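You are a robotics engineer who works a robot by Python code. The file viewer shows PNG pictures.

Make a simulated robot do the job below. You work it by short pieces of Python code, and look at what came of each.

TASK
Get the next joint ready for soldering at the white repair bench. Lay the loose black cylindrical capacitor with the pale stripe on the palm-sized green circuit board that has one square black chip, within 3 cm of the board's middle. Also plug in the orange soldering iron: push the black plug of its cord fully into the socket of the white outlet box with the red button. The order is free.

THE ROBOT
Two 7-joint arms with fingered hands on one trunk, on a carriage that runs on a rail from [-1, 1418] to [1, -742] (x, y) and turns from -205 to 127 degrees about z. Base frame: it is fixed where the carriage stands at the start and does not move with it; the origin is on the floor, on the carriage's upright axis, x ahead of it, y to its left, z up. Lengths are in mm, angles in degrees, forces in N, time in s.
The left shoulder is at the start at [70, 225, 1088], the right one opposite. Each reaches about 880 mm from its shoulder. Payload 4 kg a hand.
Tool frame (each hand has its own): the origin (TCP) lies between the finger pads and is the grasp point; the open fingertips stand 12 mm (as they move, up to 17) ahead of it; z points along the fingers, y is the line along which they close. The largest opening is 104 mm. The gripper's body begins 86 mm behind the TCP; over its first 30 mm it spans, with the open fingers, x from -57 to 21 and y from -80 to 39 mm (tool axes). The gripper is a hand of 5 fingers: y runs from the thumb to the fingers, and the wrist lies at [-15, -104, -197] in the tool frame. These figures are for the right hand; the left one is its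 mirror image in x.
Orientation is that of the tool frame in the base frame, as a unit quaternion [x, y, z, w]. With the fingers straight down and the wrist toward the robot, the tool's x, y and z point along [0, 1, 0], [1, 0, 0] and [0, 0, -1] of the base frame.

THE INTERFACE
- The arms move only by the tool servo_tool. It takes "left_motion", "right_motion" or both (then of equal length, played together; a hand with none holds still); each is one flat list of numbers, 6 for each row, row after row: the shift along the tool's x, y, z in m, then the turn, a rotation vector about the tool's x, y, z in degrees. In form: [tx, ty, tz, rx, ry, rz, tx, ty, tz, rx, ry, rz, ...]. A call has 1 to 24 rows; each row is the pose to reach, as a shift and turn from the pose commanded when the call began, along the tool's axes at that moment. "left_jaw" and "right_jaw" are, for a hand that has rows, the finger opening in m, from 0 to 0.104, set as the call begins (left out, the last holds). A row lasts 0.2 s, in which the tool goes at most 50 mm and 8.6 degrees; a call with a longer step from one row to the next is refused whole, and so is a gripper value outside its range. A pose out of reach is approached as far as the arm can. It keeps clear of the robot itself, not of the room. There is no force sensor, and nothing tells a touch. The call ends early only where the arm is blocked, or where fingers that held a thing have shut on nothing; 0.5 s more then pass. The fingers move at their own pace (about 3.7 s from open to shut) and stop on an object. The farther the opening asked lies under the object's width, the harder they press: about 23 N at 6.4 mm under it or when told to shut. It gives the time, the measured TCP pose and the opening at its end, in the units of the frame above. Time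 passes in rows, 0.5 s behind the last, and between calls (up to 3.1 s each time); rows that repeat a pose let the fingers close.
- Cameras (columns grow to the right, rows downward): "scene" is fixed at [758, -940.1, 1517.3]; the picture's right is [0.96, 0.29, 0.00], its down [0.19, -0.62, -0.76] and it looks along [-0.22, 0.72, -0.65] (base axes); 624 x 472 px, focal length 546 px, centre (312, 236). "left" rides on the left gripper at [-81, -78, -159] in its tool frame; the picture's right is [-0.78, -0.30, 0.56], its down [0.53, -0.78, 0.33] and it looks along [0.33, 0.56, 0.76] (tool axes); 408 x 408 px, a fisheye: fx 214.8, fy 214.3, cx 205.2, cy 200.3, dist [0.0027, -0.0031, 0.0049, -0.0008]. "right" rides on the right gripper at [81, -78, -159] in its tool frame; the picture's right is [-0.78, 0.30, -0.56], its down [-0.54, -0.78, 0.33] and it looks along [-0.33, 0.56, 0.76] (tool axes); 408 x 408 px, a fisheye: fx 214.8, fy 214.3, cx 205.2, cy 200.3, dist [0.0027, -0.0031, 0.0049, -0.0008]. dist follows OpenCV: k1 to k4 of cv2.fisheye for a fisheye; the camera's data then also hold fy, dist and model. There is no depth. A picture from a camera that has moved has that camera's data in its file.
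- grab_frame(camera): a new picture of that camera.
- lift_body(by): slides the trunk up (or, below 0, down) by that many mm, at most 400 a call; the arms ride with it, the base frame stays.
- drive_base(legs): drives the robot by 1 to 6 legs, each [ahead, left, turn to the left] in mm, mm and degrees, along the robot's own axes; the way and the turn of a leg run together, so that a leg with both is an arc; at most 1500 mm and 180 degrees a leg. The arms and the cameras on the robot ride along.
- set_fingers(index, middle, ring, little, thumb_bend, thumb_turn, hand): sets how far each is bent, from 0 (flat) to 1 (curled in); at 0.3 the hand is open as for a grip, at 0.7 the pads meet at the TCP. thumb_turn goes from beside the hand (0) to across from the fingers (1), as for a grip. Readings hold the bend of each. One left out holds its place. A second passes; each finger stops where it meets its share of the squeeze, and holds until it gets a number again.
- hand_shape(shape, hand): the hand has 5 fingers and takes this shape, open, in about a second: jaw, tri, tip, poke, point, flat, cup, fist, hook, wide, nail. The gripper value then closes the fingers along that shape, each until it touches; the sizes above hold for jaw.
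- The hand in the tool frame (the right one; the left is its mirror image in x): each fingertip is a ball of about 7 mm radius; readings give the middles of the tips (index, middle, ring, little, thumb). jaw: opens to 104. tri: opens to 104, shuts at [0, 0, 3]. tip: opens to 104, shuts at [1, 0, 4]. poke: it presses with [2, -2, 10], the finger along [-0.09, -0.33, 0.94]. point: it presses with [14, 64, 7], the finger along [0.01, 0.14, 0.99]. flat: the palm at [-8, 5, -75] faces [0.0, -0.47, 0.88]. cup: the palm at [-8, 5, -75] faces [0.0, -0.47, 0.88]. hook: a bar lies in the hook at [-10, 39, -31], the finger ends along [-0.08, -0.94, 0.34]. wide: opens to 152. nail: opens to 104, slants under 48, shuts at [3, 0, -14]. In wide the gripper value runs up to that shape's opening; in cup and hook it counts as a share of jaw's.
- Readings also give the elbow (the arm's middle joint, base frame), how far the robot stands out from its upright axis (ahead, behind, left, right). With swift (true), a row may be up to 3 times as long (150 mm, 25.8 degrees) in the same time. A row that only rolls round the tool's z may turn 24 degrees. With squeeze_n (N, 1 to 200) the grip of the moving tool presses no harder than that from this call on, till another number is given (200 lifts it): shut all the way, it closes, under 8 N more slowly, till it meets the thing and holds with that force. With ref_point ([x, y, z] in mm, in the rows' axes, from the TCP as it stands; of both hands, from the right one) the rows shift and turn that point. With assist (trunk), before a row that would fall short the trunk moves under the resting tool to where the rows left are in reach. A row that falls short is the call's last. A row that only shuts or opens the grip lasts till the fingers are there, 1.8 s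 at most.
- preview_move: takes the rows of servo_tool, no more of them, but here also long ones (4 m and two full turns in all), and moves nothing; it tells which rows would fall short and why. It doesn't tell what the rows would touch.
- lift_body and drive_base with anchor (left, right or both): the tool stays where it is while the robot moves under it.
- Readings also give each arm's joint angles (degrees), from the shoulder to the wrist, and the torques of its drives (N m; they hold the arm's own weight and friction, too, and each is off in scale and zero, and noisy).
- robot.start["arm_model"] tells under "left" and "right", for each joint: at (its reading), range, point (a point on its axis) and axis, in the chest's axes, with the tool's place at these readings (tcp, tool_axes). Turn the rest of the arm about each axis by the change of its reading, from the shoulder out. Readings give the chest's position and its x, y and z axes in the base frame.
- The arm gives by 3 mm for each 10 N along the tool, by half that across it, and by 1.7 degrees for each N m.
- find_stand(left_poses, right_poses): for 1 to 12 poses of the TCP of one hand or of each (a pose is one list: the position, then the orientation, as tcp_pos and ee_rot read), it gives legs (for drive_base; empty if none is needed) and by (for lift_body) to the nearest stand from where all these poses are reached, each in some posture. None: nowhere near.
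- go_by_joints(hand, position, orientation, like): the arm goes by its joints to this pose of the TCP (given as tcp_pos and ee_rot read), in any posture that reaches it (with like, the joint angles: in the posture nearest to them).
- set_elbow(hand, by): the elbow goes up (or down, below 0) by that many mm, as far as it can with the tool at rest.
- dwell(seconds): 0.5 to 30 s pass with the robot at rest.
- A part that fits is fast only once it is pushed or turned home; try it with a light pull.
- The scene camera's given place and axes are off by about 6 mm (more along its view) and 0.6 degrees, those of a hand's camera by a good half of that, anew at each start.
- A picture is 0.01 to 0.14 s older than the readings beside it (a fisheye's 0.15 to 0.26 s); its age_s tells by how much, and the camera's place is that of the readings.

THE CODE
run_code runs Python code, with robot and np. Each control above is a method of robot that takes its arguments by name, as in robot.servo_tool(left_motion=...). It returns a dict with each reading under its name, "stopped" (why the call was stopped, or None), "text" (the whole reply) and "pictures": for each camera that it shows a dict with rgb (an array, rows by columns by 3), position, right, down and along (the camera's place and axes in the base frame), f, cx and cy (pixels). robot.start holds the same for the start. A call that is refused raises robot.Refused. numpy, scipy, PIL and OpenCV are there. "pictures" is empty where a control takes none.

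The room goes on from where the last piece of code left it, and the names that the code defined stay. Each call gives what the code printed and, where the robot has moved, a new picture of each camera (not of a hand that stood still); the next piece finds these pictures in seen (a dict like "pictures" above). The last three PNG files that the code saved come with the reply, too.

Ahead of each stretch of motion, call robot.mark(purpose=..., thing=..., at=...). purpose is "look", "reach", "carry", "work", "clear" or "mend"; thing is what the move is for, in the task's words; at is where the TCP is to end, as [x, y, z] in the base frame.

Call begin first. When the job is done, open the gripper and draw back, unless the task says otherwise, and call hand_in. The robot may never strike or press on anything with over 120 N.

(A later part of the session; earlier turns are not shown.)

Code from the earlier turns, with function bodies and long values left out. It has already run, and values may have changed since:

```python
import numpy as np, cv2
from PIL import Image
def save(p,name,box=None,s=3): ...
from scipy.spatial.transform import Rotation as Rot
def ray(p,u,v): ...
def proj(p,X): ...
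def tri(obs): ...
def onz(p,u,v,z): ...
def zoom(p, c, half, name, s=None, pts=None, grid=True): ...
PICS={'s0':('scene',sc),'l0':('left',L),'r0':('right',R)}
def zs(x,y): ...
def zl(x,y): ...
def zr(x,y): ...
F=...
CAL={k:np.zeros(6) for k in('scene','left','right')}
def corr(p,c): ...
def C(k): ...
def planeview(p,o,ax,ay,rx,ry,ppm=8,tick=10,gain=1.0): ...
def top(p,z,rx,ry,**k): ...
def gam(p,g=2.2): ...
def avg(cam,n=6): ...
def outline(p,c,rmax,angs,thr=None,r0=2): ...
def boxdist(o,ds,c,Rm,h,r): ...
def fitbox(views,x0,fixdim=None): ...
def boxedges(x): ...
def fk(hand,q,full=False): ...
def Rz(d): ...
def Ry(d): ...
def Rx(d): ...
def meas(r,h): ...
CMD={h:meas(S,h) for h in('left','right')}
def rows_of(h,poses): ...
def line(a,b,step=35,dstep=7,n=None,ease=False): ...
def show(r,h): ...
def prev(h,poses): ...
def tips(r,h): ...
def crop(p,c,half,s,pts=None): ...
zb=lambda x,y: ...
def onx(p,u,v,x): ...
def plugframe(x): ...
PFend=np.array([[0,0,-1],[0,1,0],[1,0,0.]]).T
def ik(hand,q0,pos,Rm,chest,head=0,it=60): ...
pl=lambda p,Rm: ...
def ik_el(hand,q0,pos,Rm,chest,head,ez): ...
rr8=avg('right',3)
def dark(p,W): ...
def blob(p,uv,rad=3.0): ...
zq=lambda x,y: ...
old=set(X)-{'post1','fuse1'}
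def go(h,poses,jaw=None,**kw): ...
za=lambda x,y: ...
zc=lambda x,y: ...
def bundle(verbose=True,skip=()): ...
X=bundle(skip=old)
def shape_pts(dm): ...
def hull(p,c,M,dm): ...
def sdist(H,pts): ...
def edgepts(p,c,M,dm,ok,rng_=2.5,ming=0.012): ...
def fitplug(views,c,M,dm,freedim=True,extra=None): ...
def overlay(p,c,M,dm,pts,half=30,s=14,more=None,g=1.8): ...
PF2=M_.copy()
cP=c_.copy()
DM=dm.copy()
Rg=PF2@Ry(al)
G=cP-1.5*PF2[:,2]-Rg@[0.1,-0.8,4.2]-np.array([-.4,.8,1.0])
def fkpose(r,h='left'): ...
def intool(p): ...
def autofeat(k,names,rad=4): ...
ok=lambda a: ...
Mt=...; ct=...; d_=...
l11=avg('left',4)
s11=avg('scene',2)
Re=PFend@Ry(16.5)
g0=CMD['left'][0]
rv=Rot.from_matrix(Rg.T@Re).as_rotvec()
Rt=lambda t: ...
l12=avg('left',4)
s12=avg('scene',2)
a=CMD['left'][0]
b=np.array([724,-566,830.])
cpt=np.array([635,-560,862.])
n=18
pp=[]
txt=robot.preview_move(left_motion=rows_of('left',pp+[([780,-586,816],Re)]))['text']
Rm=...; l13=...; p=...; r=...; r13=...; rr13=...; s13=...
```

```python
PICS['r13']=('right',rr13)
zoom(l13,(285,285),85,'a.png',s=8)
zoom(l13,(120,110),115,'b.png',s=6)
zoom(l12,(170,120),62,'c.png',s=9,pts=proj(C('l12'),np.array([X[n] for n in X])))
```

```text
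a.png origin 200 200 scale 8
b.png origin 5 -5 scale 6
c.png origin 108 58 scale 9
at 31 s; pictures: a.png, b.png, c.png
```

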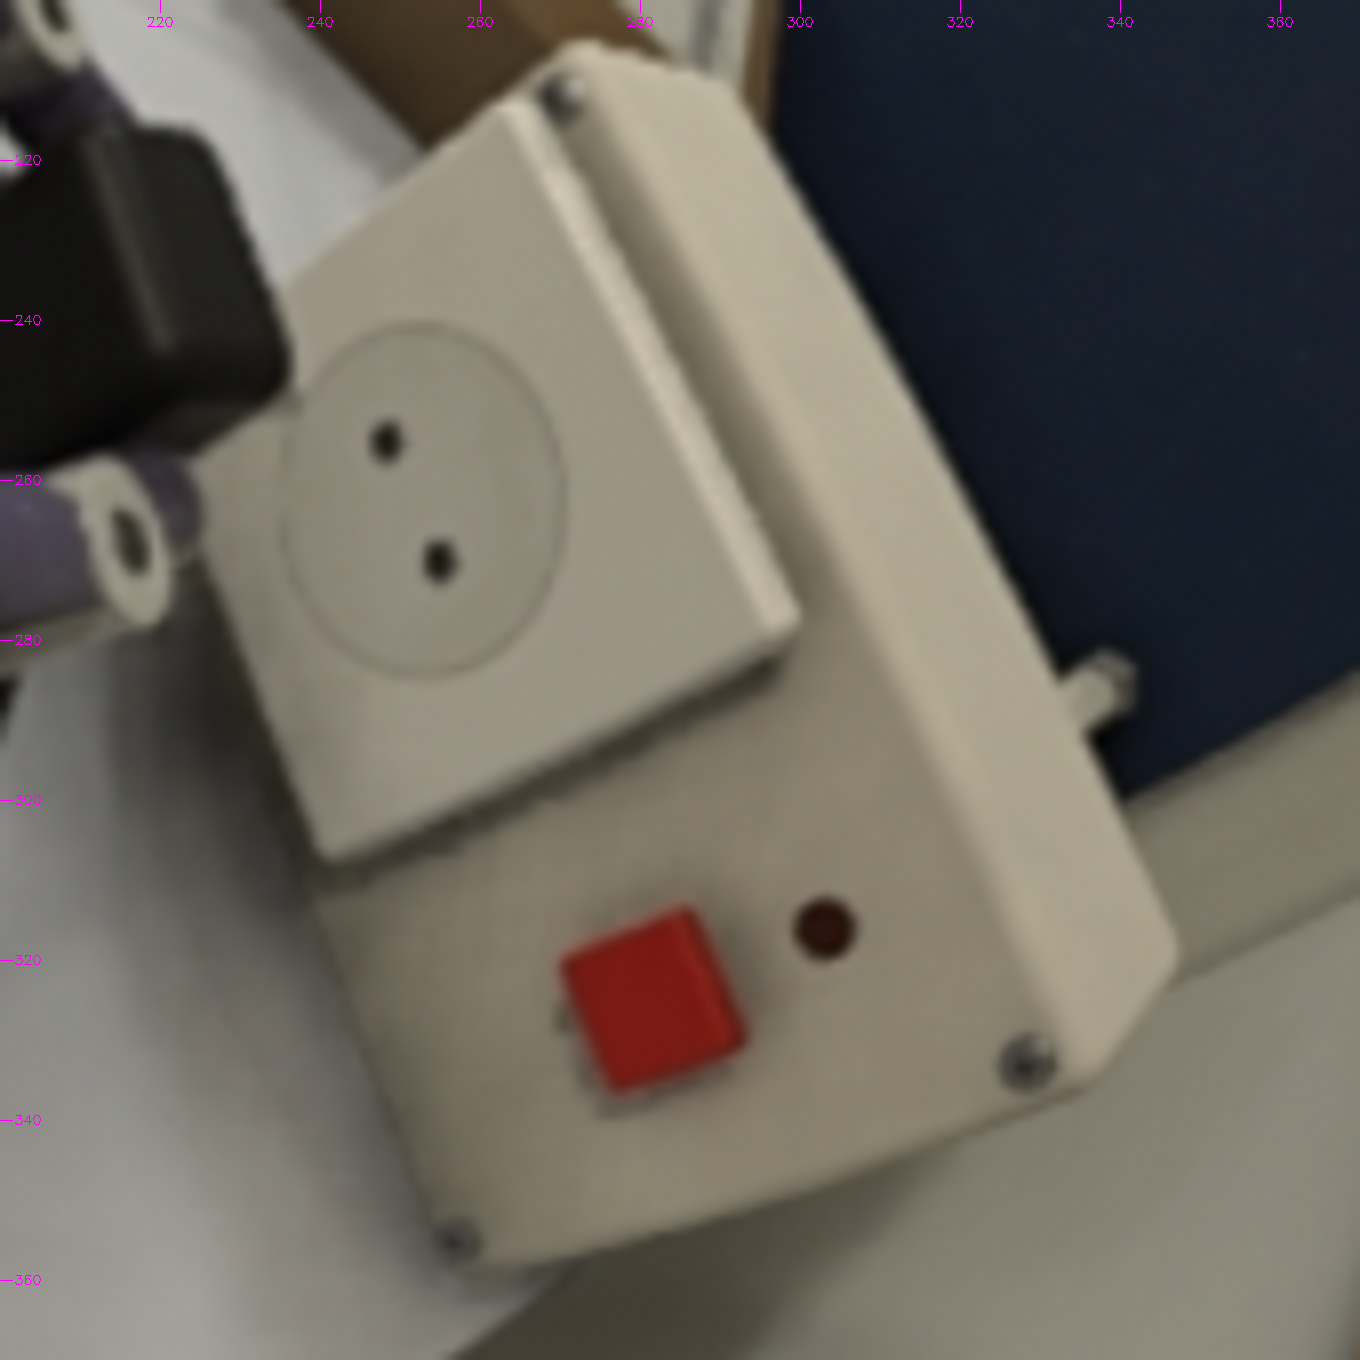

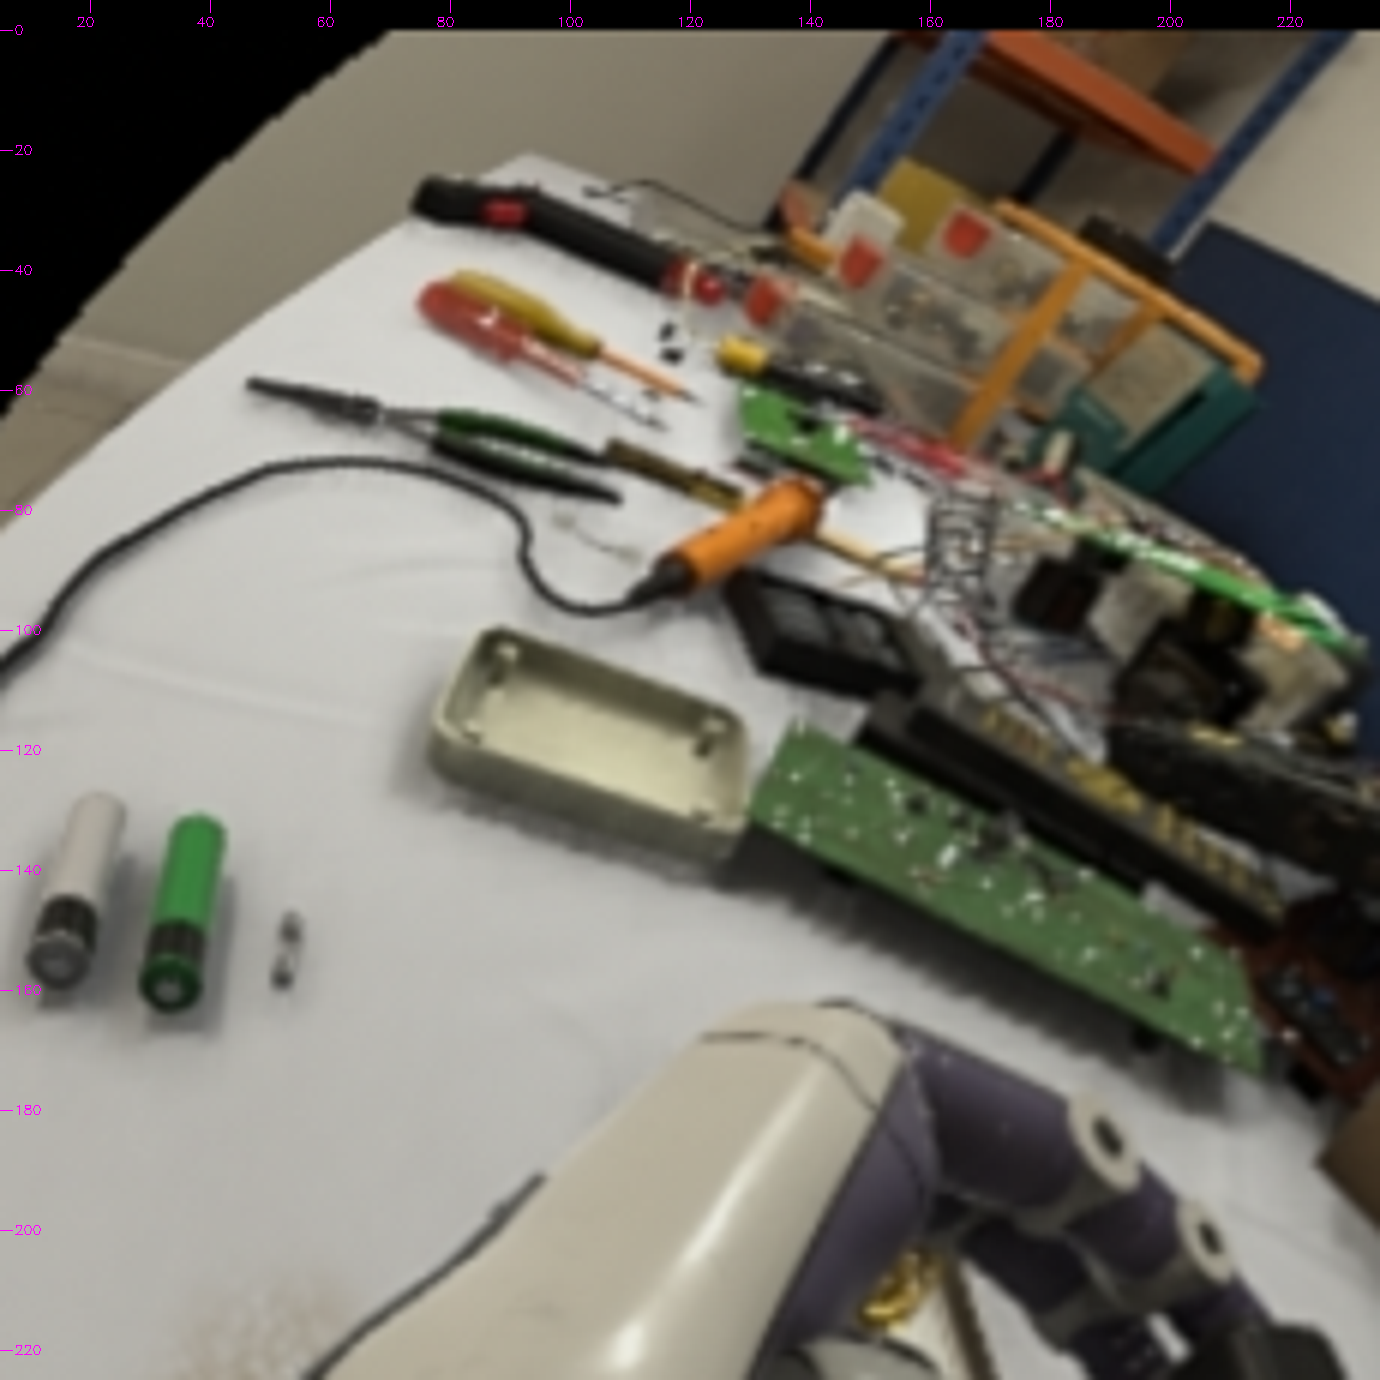

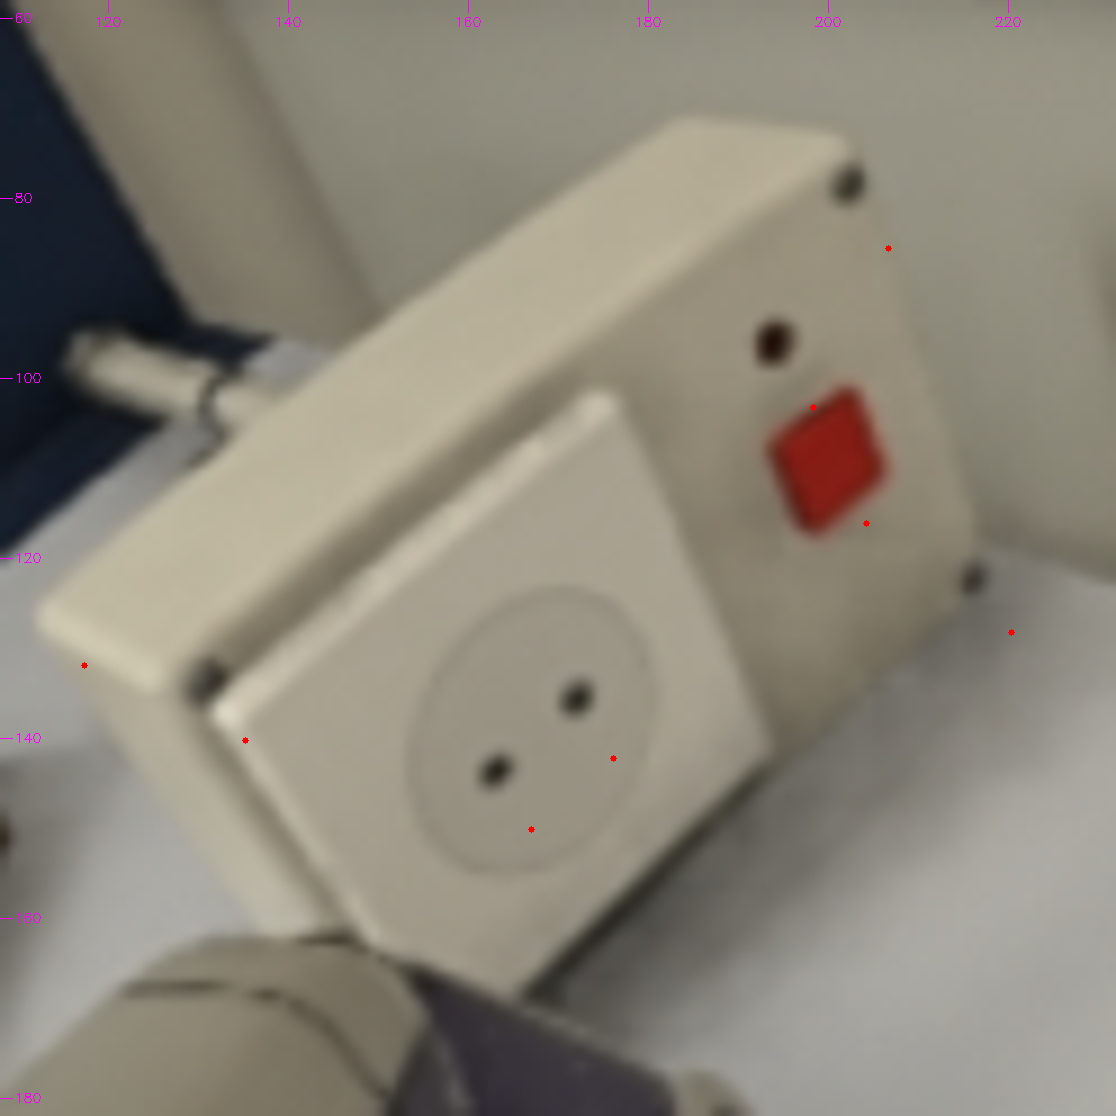

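```python
zoom(gam(s13,1.5),(395,445),45,'a.png',s=16)
zoom(gam(s12,1.5),(310,397),22,'b.png',s=22)
zoom(l12,(170,330),90,'c.png',s=6,pts=proj(C('l12'),np.array([X[n] for n in X])))
```

```text
a.png origin 350 400 scale 16
b.png origin 288 375 scale 22
c.png origin 80 240 scale 6
at 31 s; pictures: a.png, b.png, c.png
```

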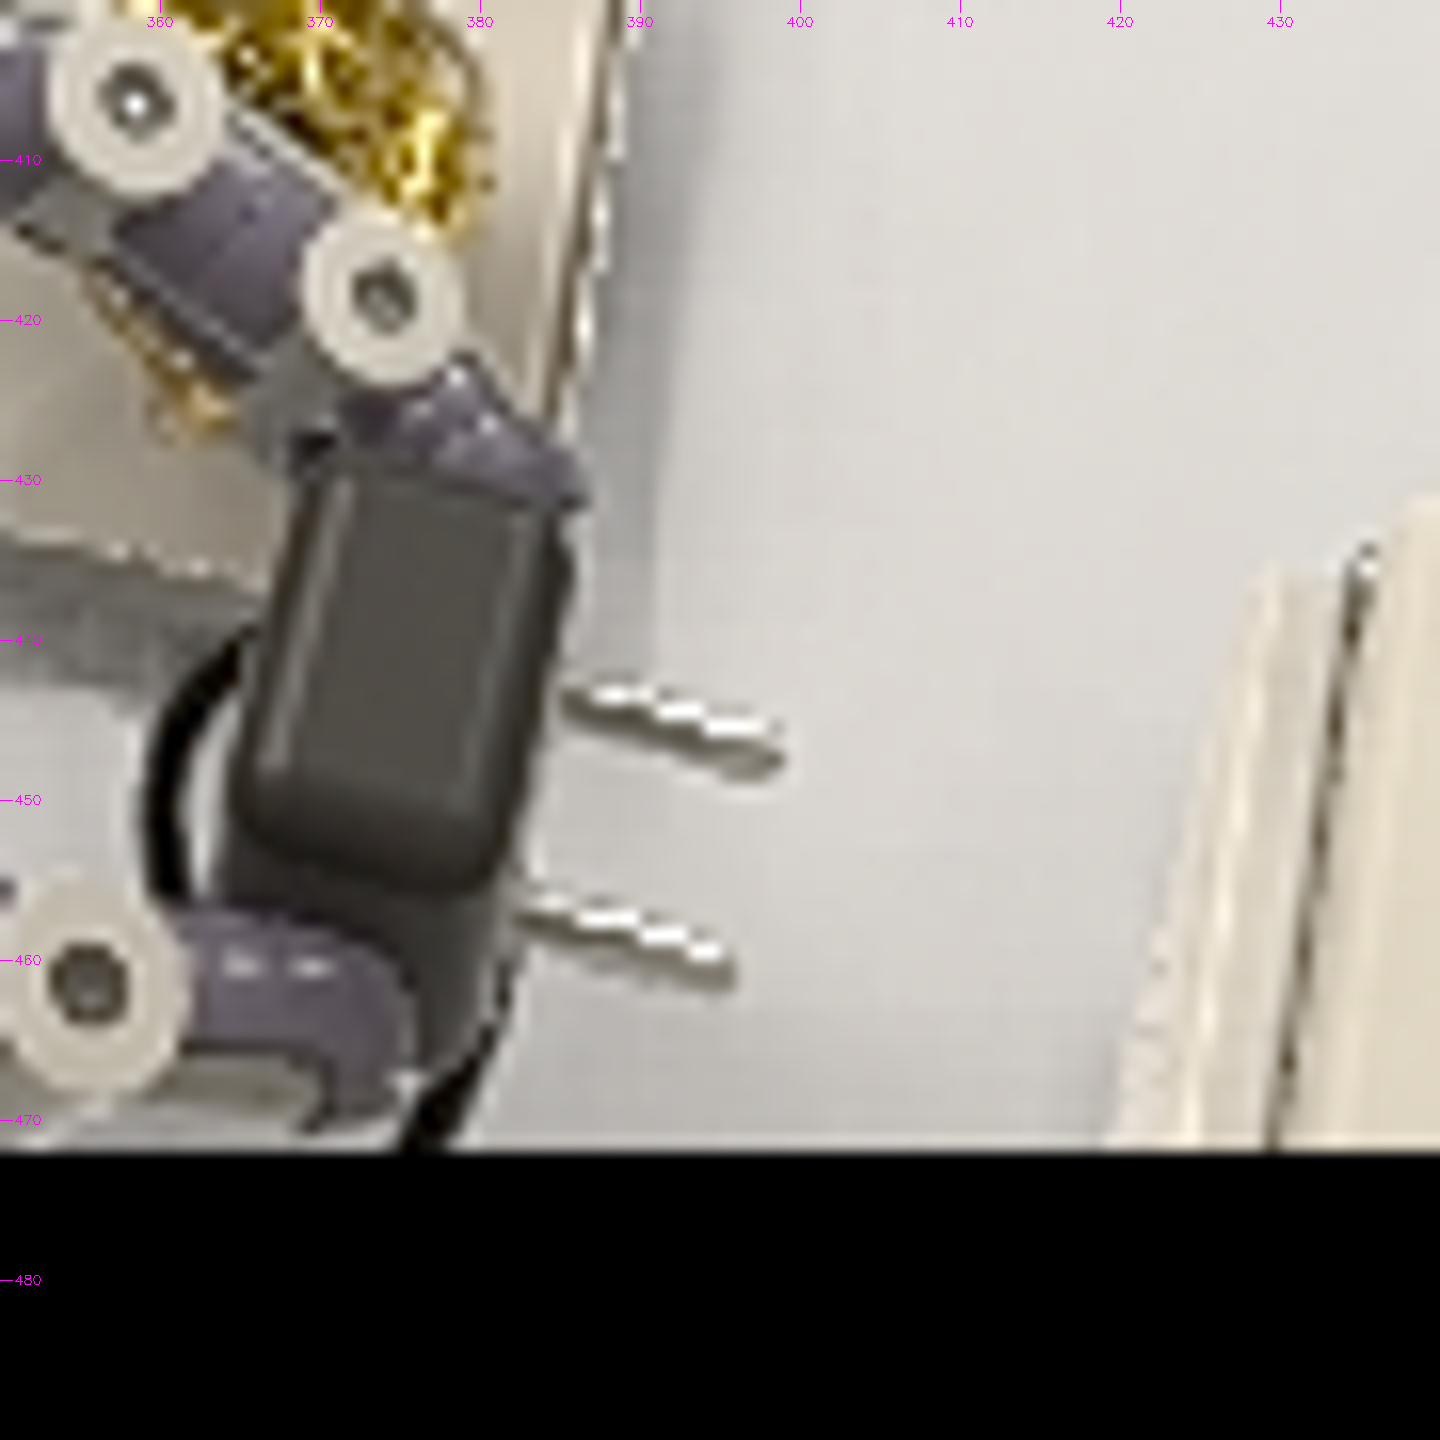

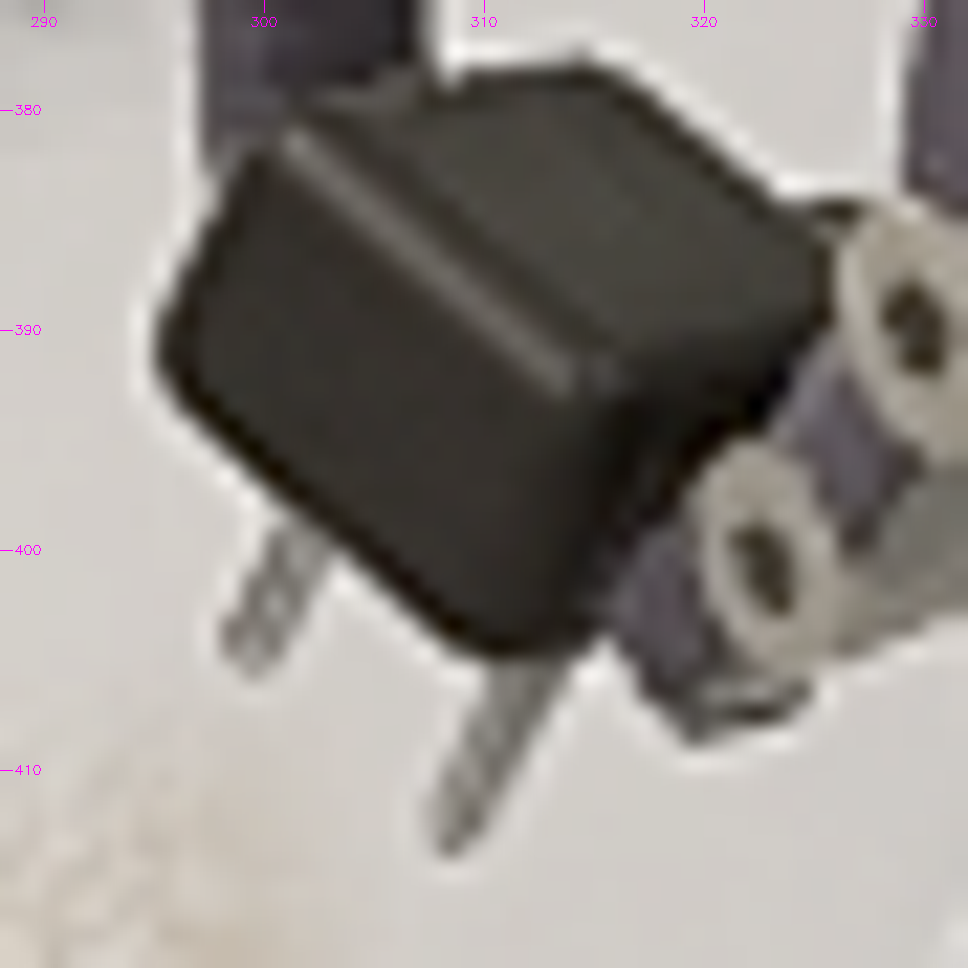

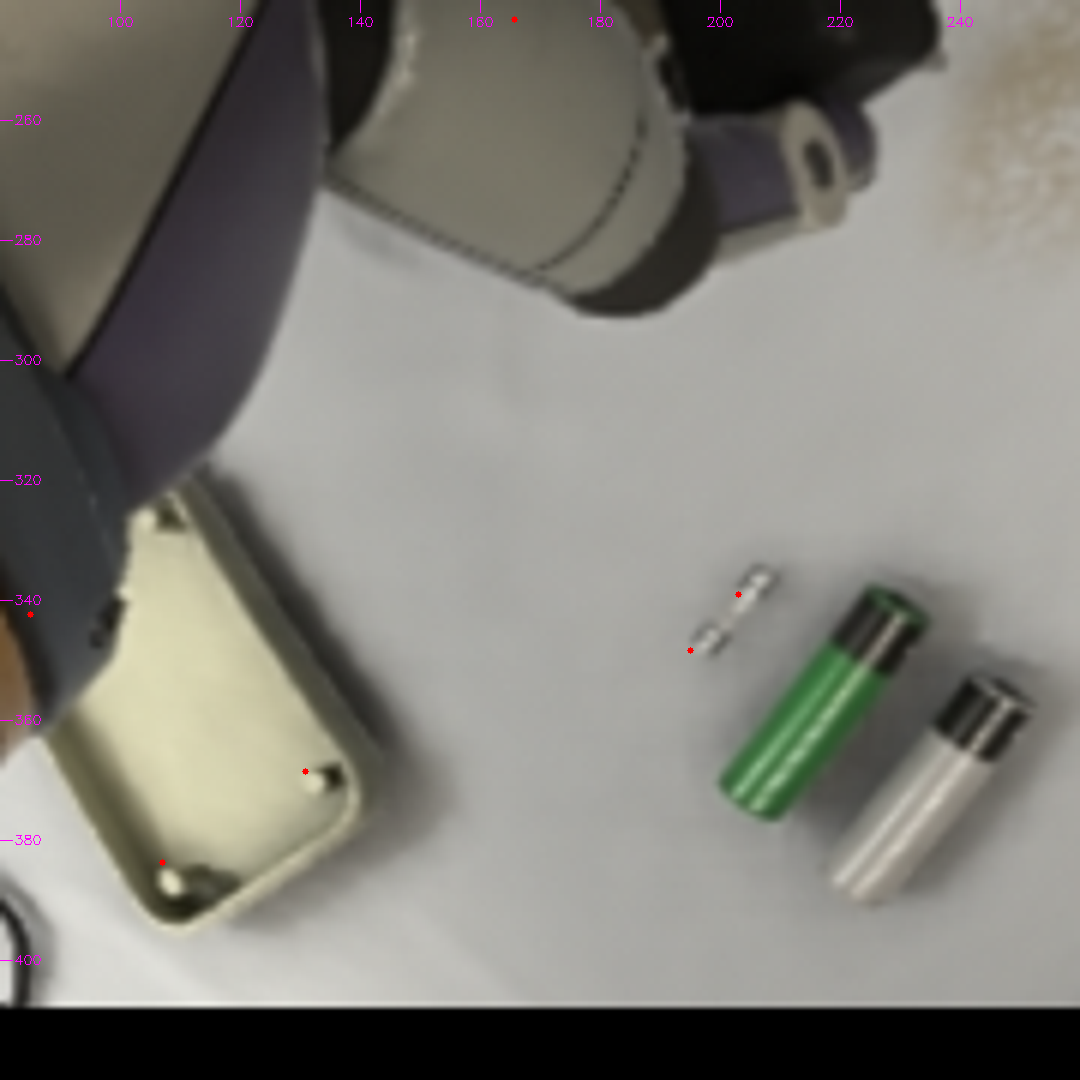

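```python
za=lambda x,y:(200+x/8,200+y/8)
print(blob(l13,za(386,442),4.5),l13['position'],l13['age_s'])
q=avg('left',2);print(blob(q,za(386,442),4.5),q['position'],q['age_s'])
r=robot.dwell(seconds=0.5);LAST=r;show(r,'left');r14=r
l14=avg('left',6);s14=avg('scene',4);rr14=avg('right',4);print(blob(l14,za(386,442),4.5),l14['position'],l14['age_s'])
print(np.abs(s14['rgb'].astype(float)-s13['rgb'])[420:470,360:400].mean(),np.abs(l14['rgb'].astype(float)-l13['rgb'])[200:360,200:350].mean())
print(fkpose(r13)[0],fkpose(r14)[0])
```

```text
(np.float64(248.35994893469297), np.float64(255.28931371085412)) [ 593.8 -645.3  953.6] 0.233
(np.float64(248.3603628853274), np.float64(255.29207792537292)) [ 593.8 -645.3  953.6] 0.233
t 32.0 stopped None
tcp [ 724.6 -567.2  829.4] err [ 0.6 -1.2 -0.6] rot err [ 0.14  0.17 -0.18] w 26.6
_fingertips [[-8.9, 20.3, 4.2], [9.2, 20.9, 3.8], [25.1, -4.2, -66.9], [37.2, -5.8, -69.7], [1.4, -23.7, 2.6]]
_bend [0.6, 0.6, 1.0, 1.0, 0.57, 1.0]
_joint angles [30.3, 1.8, -30.0, 80.4, -54.1, -73.6, 148.7]
_joint torques [15.76, -1.59, 1.28, 6.46, -0.83, 0.43, 0.08]
_elbow [255.4, -516.6, 802.4]
chest [0.3, -742.4, 1087.8] [3.3, -744.9, -0.0]
(np.float64(248.32774901369837), np.float64(255.68620234888002)) [ 593.9 -645.3  953.7] 0.244
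2.4591666666666665 4.155333333333333
[ 723.47  -566.171  830.026] [ 723.39  -566.623  830.334]
at 32 s; pictures: scene
```

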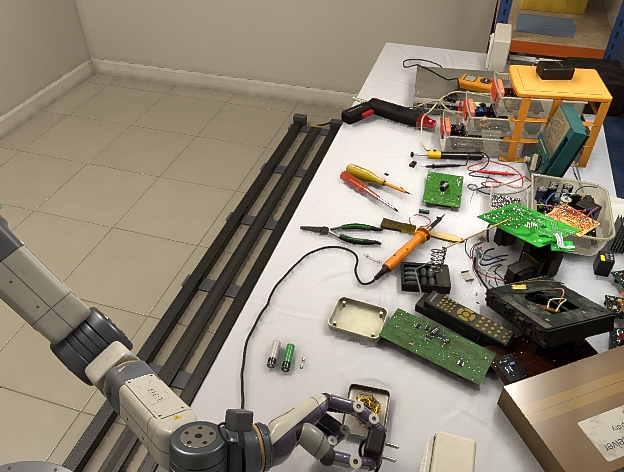

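```python
zb=lambda x,y:(5+x/6,-5+y/6);zc=lambda x,y:(108+x/9,58+y/9);zd=lambda x,y:(80+x/6,240+y/6)
f13=dict(hL=blob(l13,za(386,442),4.5),hR=blob(l13,za(439,561),4.5),lamp=blob(l13,za(825,928),6),red=za(653,998),scr1=za(1027,1063),scr2=za(459,1241),scr3=za(563,99),
 post1=zb(506,651),post2=zb(716,725),post3=zb(472,725),fuse1=zb(291,925),fuse2=zb(283,978),gb1=zb(795,717),gb2=zb(1264,1078),pltip=zb(247,383),plh=zb(622,499),brown=zb(672,355),tag=zb(1215,738),remote=zb(1105,783),b3=zb(880,489))
def track(a,b,pts,win=15):
    ga,gb=[cv2.cvtColor(p['rgb'],cv2.COLOR_RGB2GRAY) for p in(a,b)]
    p0=(np.array(pts,np.float32)-.5).reshape(-1,1,2)
    p1,st,er=cv2.calcOpticalFlowPyrLK(ga,gb,p0,None,winSize=(win,win),maxLevel=2,criteria=(3,50,0.001))
    return p1.reshape(-1,2)+.5
t14=track(l13,l14,list(f13.values()))
print((t14-np.array(list(f13.values()))).round(1).tolist())
PICS['l14']=('left',l14);PICS['r14']=('right',rr14)
for n,uv in zip(f13,t14):F[n]['l14']=tuple(uv)
for n,rad in(('hL',4.5),('hR',4.5),('lamp',6)):F[n]['l14']=blob(l14,F[n]['l14'],rad)
nm=[n for n in F if 'r8' in F[n]]
for n,uv in zip(nm,track(rr8,rr14,[F[n]['r8'] for n in nm],9)):F[n]['r14']=tuple(uv);F[n].pop('r8')
for n,uv in dict(hL=blob(l12,zc(495,771),3.5),hR=blob(l12,zc(576,698),3.5),lamp=blob(l12,zc(774,343),4),red=zc(827,461),scr1=zc(848,183),scr2=zc(973,578),scr3=zc(207,682),fuse1=zd(709,641),fuse2=zd(760,581),post1=zd(169,880),post3=zd(315,779)).items():F[n]['l12']=uv
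F['bx2']['l12']=zc(33,617)
LOOSE={'l8','l9','l10','l12','l1','l2','l4'}
X=bundle(skip=old)
zoom(gam(s14,1.5),(395,445),45,'a.png',s=16)
zoom(gam(l14,1.8),(215,238),35,'b.png',s=18)
zoom(gam(rr14,1.5),(50,72),20,'c.png',s=25)
```

```text
[[-0.0, 0.4], [-0.0, 0.4], [-0.2, 0.5], [-0.2, 0.5], [-0.5, 0.6], [-0.5, 0.1], [0.1, 0.3], [0.5, -0.2], [0.1, -0.1], [0.2, -0.1], [0.1, -0.1], [0.2, -0.5], [0.5, -0.2], [0.4, -0.2], [0.4, -0.4], [0.3, -0.3], [0.7, -0.3], [0.3, -0.1], [0.4, -0.0], [0.6, -0.3]]
{'scene': array([ 0.41,  5.51,  6.51,  0.15, -0.09,  0.19]), 'left': array([-0.06,  0.56, -0.09, -0.1 ,  0.12,  0.36]), 'right': array([ 1.06, -4.83, -4.11, -0.21,  0.1 ,  0.11])}
{'l0': array([-0.03, -0.05, -0.1 ,  0.02,  0.03, -0.06]), 'r0': array([ 0.12,  0.21, -0.37, -0.02, -0.05,  0.04]), 'l1': array([-1.71, -0.85, -2.97,  0.12, -0.02, -0.1 ]), 'l2': array([-2.04, -1.13, -2.78,  0.2 ,  0.21, -0.04]), 'l4': array([-0.31,  0.59,  1.81,  0.33,  0.12, -0.03]), 'l8': array([ 4.16,  1.02, -0.96,  0.51, -0.49,  0.27]), 'r8': array([-1.41, -0.01,  0.04, -0.07,  0.18, -0.27]), 'l9': array([ 5.18, -0.16, -4.11,  0.6 , -1.19,  0.62]), 'l10': array([ 0.54,  0.52, -2.78, -0.04,  0.07,  0.04]), 'l12': array([-1.33,  6.85,  4.17,  0.01,  0.72,  1.78]), 'l14': array([-0.14, -0.49,  0.42, -0.06, -0.01,  0.03]), 'r14': array([ 0.23, -0.39,  0.37,  0.  ,  0.1 , -0.03])}
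rms 7.5361915559728745 [('scr3', 's0', array([-0.3,  1.6])), ('kn', 's0', array([-1. , -0.7])), ('kn', 'l0', array([0.4, 1.2])), ('kn', 'l8', array([-0.7, -1. ])), ('hL', 'r14', array([ 57.5, 106.8])), ('hR', 'r14', array([11. , -1.2])), ('cab', 'r14', array([ 75. , -49.6]))]
post1 [ 613.6 -280.2  772.9]
fuse1 [ 578.7 -412.1  760.9]
hL [ 790.  -578.6  817.7]
hR [ 790.1 -597.8  817.5]
lamp [ 799.6 -667.   843.2]
red [ 796.  -666.7  817.5]
scr1 [ 799.2 -693.9  861.7]
scr2 [ 799.  -693.8  767.8]
scr3 [ 799.4 -549.1  862.1]
bx2 [ 849.1 -542.8  866.5]
wool [ 699.6 -480.5  778.2]
post3 [ 609.2 -330.9  773.7]
cab [ 586.5 -768.5  897.7]
a.png origin 350 400 scale 16
b.png origin 180 203 scale 18
c.png origin 30 52 scale 25
at 32 s; pictures: a.png, b.png, c.png
```

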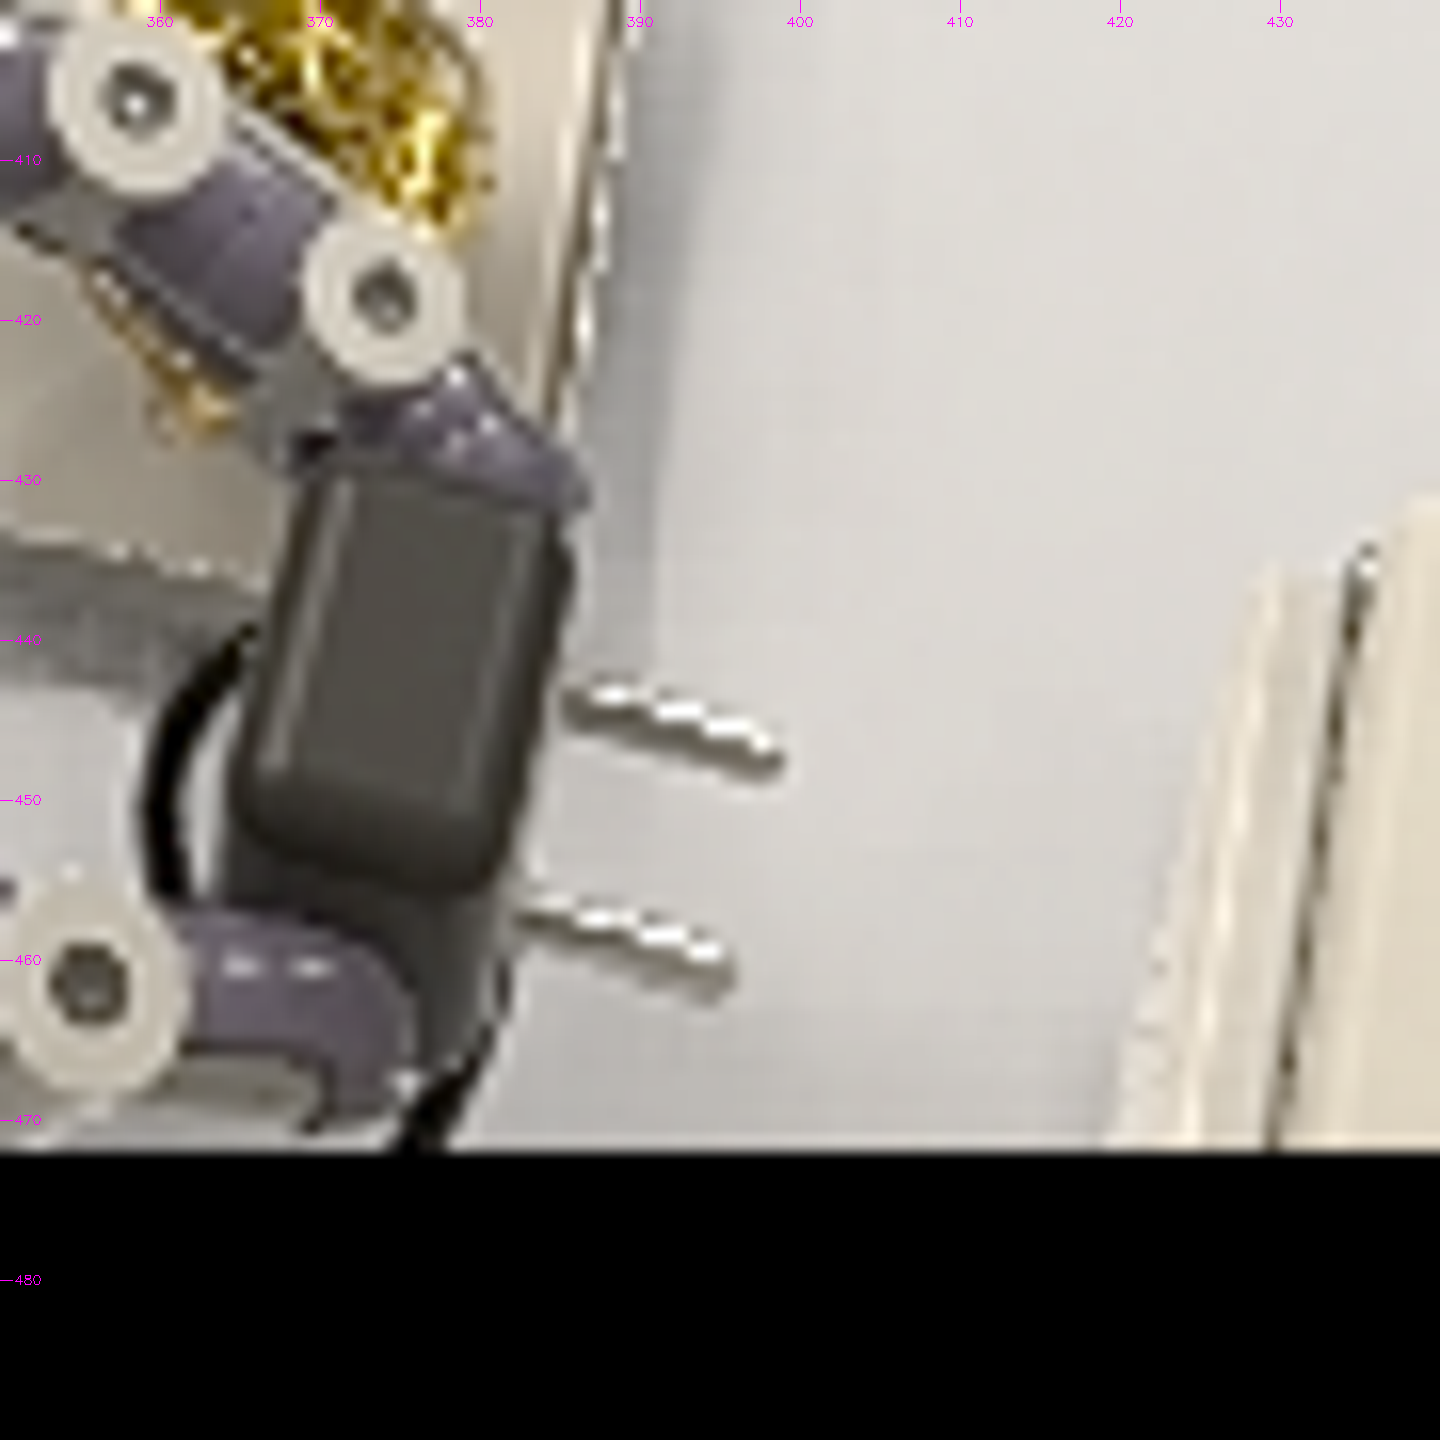

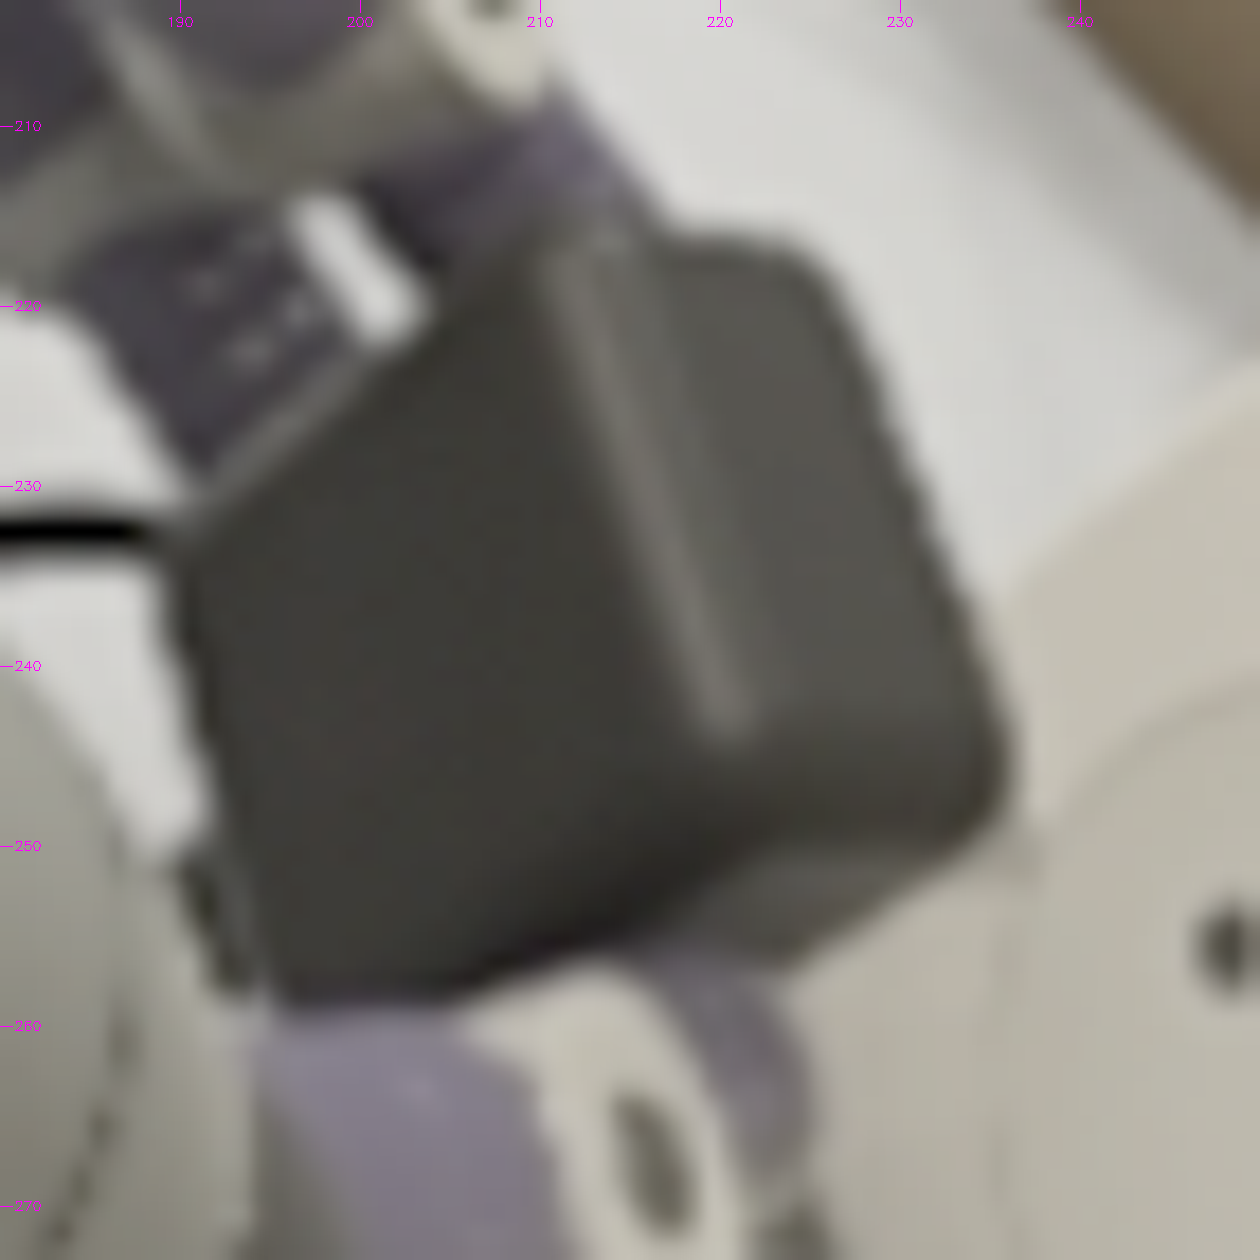

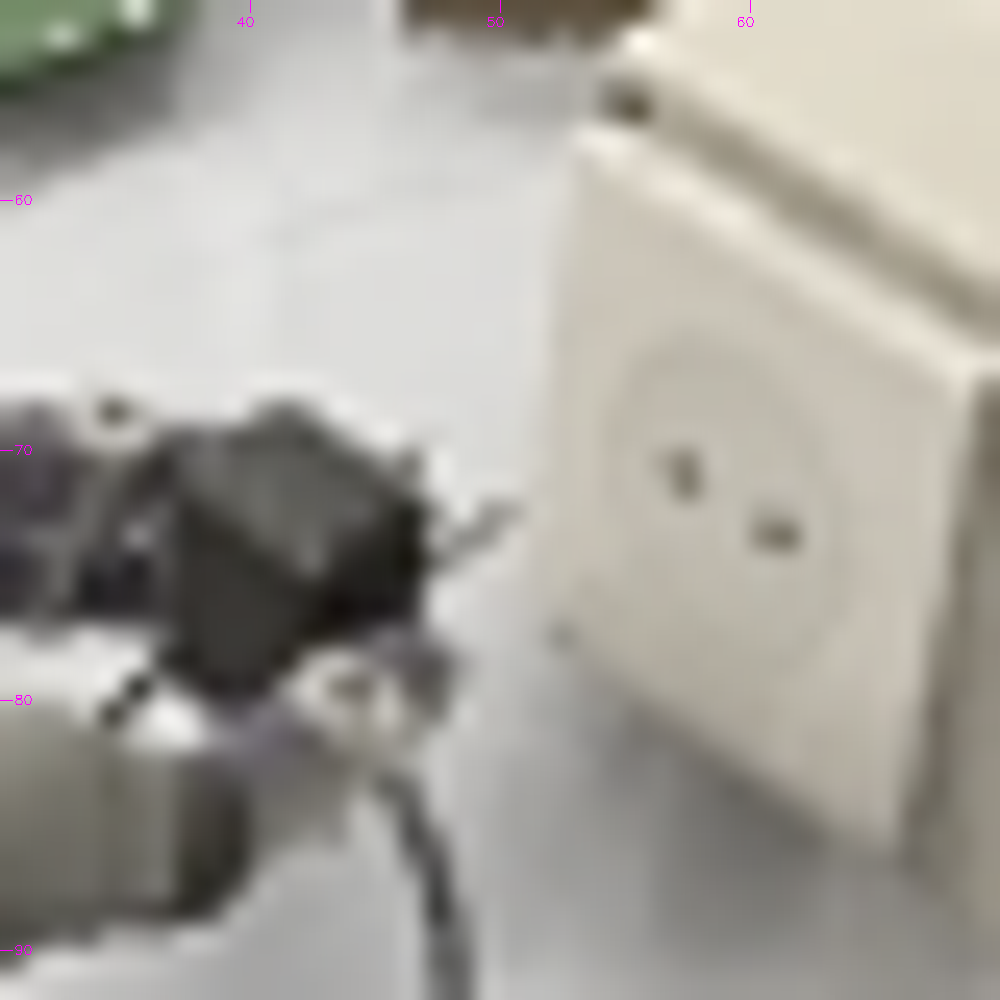

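```python
F['hL']['r14']=blob(rr14,(57.3,70.9),2);F['hR']['r14']=blob(rr14,(61,73.3),2);F['cab']['r14']=(55.3,117.5)
F['scr3']['s0']=(435.1,436.5)
F['pinR']=dict(s0=(396.0,460.6),l14=(237.6,250.4),r14=(50.7,72.1))
F['pinL']=dict(s0=(399.1,447.2),r14=(47,70.1))
F['hubD']=dict(s0=(374.05,418.5),l14=blob(l14,zb(1208,1238),4),r14=blob(rr14,(34.6,68.4),1.2))
F['hubP']=dict(s0=(358.5,406.2),l14=blob(l14,zb(1106,1134),4.5))
F['hubT']=dict(s0=(355.5,461.5),l14=(216.3,267.7),r14=(44,79.4))
X=bundle(skip=old|{'post1','fuse1','wool','post3'})
print('pin spacing',np.linalg.norm(X['pinL']-X['pinR']))
S14=corr(s14,CAL['scene']);L14=C('l14');R14=C('r14')
def pinres(c,M,d):
    P=lambda sy,z:c+M@np.array([0,sy,d/2+z])
    e=[(proj(S14,P(-9.5,19))-(396.0,460.6))/.2,(proj(S14,P(9.5,19))-(399.1,447.2))/.2,(proj(L14,P(-9.5,19))-(237.6,250.4))/[.6,.3],(proj(R14,P(-9.5,19))-(50.7,72.1))/.4]
    for sy,q in((9.5,(386,443.9)),(-9.5,(383,456.9))):
        a,b=proj(S14,P(sy,0)),proj(S14,P(sy,19));t=(b-a)/np.linalg.norm(b-a);dd=np.array(q)-a;e.append([(t[0]*dd[1]-t[1]*dd[0])/.2])
    return np.concatenate(e)
c_,M_,dm=np.array([728.,-568,830]),PFend.copy(),np.array([38,33,21,5,3.])
Vs=[(S14,lambda a:(a>305 and a<335) or (a<30) or 135<a<190 or 215<a<245),(L14,lambda a:a>285 or a<24 or 40<a<58 or 152<a<185)]
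for it in range(3):
    vw=[(p,edgepts(p,c_,M_,dm,ok)) for p,ok in Vs]
    c_,M_,dm=fitplug(vw,c_,M_,dm,extra=lambda c,M:pinres(c,M,dm[2]-0.6));print(c_,dm,np.degrees(Rot.from_matrix(M_@PFend.T).as_rotvec()),pinres(c_,M_,dm[2]-.6).round(1))
Image.fromarray(np.hstack([overlay(p,c_,M_,dm,e,s=14) for p,e in vw])).save('a.png')
print('tips',[c_+M_@np.array([0,sy,dm[2]/2+18.7]) for sy in(9.5,-9.5)])
```

```text
{'scene': array([ 0.63,  4.45,  6.88,  0.08, -0.1 ,  0.13]), 'left': array([-0.05,  0.45,  0.4 , -0.14,  0.11,  0.3 ]), 'right': array([ 0.87, -4.31, -4.57, -0.13,  0.11,  0.07])}
{'l0': array([-0.02,  0.04, -0.22,  0.01,  0.04, -0.04]), 'r0': array([ 0.11,  0.17, -0.17, -0.04, -0.03,  0.02]), 'l1': array([-1.54, -0.36, -3.27,  0.14, -0.02, -0.1 ]), 'l2': array([-1.8 , -0.66, -3.06,  0.23,  0.21, -0.05]), 'l4': array([-0.22,  1.19,  1.59,  0.36,  0.13, -0.03]), 'l8': array([ 0.34, -2.02, -0.71,  0.11,  0.07,  0.09]), 'r8': array([-1.41, -0.01,  0.04, -0.07,  0.18, -0.27]), 'l9': array([ 2.8 , -2.76, -4.4 ,  0.23, -0.78,  0.37]), 'l10': array([ 0.28,  0.24, -2.4 , -0.02,  0.03, -0.04]), 'l12': array([-2.2 ,  5.78,  4.19, -0.13,  0.81,  1.68]), 'l14': array([ 0.13, -0.55,  0.71, -0.01, -0.04,  0.02]), 'r14': array([ 0.04,  0.03,  0.06, -0.01,  0.05, -0.01])}
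rms 0.22093880032346536 [('kn', 'l0', array([0.3, 1.2])), ('kn', 'l8', array([-0.7, -1. ]))]
hL [ 791.  -578.3  817.2]
hR [ 791.  -597.5  817.3]
lamp [ 800.  -666.1  843.3]
red [ 796.2 -665.8  817.8]
scr1 [ 799.8 -693.   861.6]
scr2 [ 798.9 -692.9  768.3]
scr3 [ 799.7 -548.7  862. ]
bx2 [ 849.3 -542.1  866.2]
cab [ 590.2 -771.6  898.4]
pinR [ 758.1 -578.2  830.7]
pinL [ 758.7 -557.8  829.1]
hubD [ 719.5 -538.2  848.6]
hubP [ 696.2 -532.1  857.8]
hubT [ 709.4 -599.8  842.2]
pin spacing 20.492535790445995
rms px 0.53 sd [0.11 0.18 0.16 0.56 0.61 0.47 0.61 0.36 0.44 0.49 0.79]
[ 727.703 -567.713  829.995] [38.848 35.382 22.32   5.265  3.365] [ 0.689 -1.227 -1.774] [-3.7  0.5 -3.6  1.  -1.1 -0.8 -0.7  0.7  0.9 -0.3]
rms px 0.47 sd [0.09 0.17 0.14 0.52 0.55 0.43 0.58 0.37 0.37 0.5  0.67]
[ 727.582 -567.69   830.154] [38.422 35.211 22.674  5.027  3.456] [ 0.696 -0.864 -1.547] [-3.2  0.2 -3.4  0.6 -1.1 -1.2 -0.7  0.6  1.3  0.1]
rms px 0.38 sd [0.1  0.17 0.14 0.53 0.56 0.44 0.59 0.35 0.36 0.47 0.67]
[ 727.571 -567.693  830.176] [38.418 35.33  22.716  5.159  3.49 ] [ 0.563 -0.907 -1.563] [-3.2  0.1 -3.3  0.7 -1.  -1.2 -0.7  0.6  1.3  0.2]
tips [array([ 757.873, -559.02 ,  830.743]), array([ 757.356, -578.012,  830.552])]
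at 32 s; pictures: a.png
```

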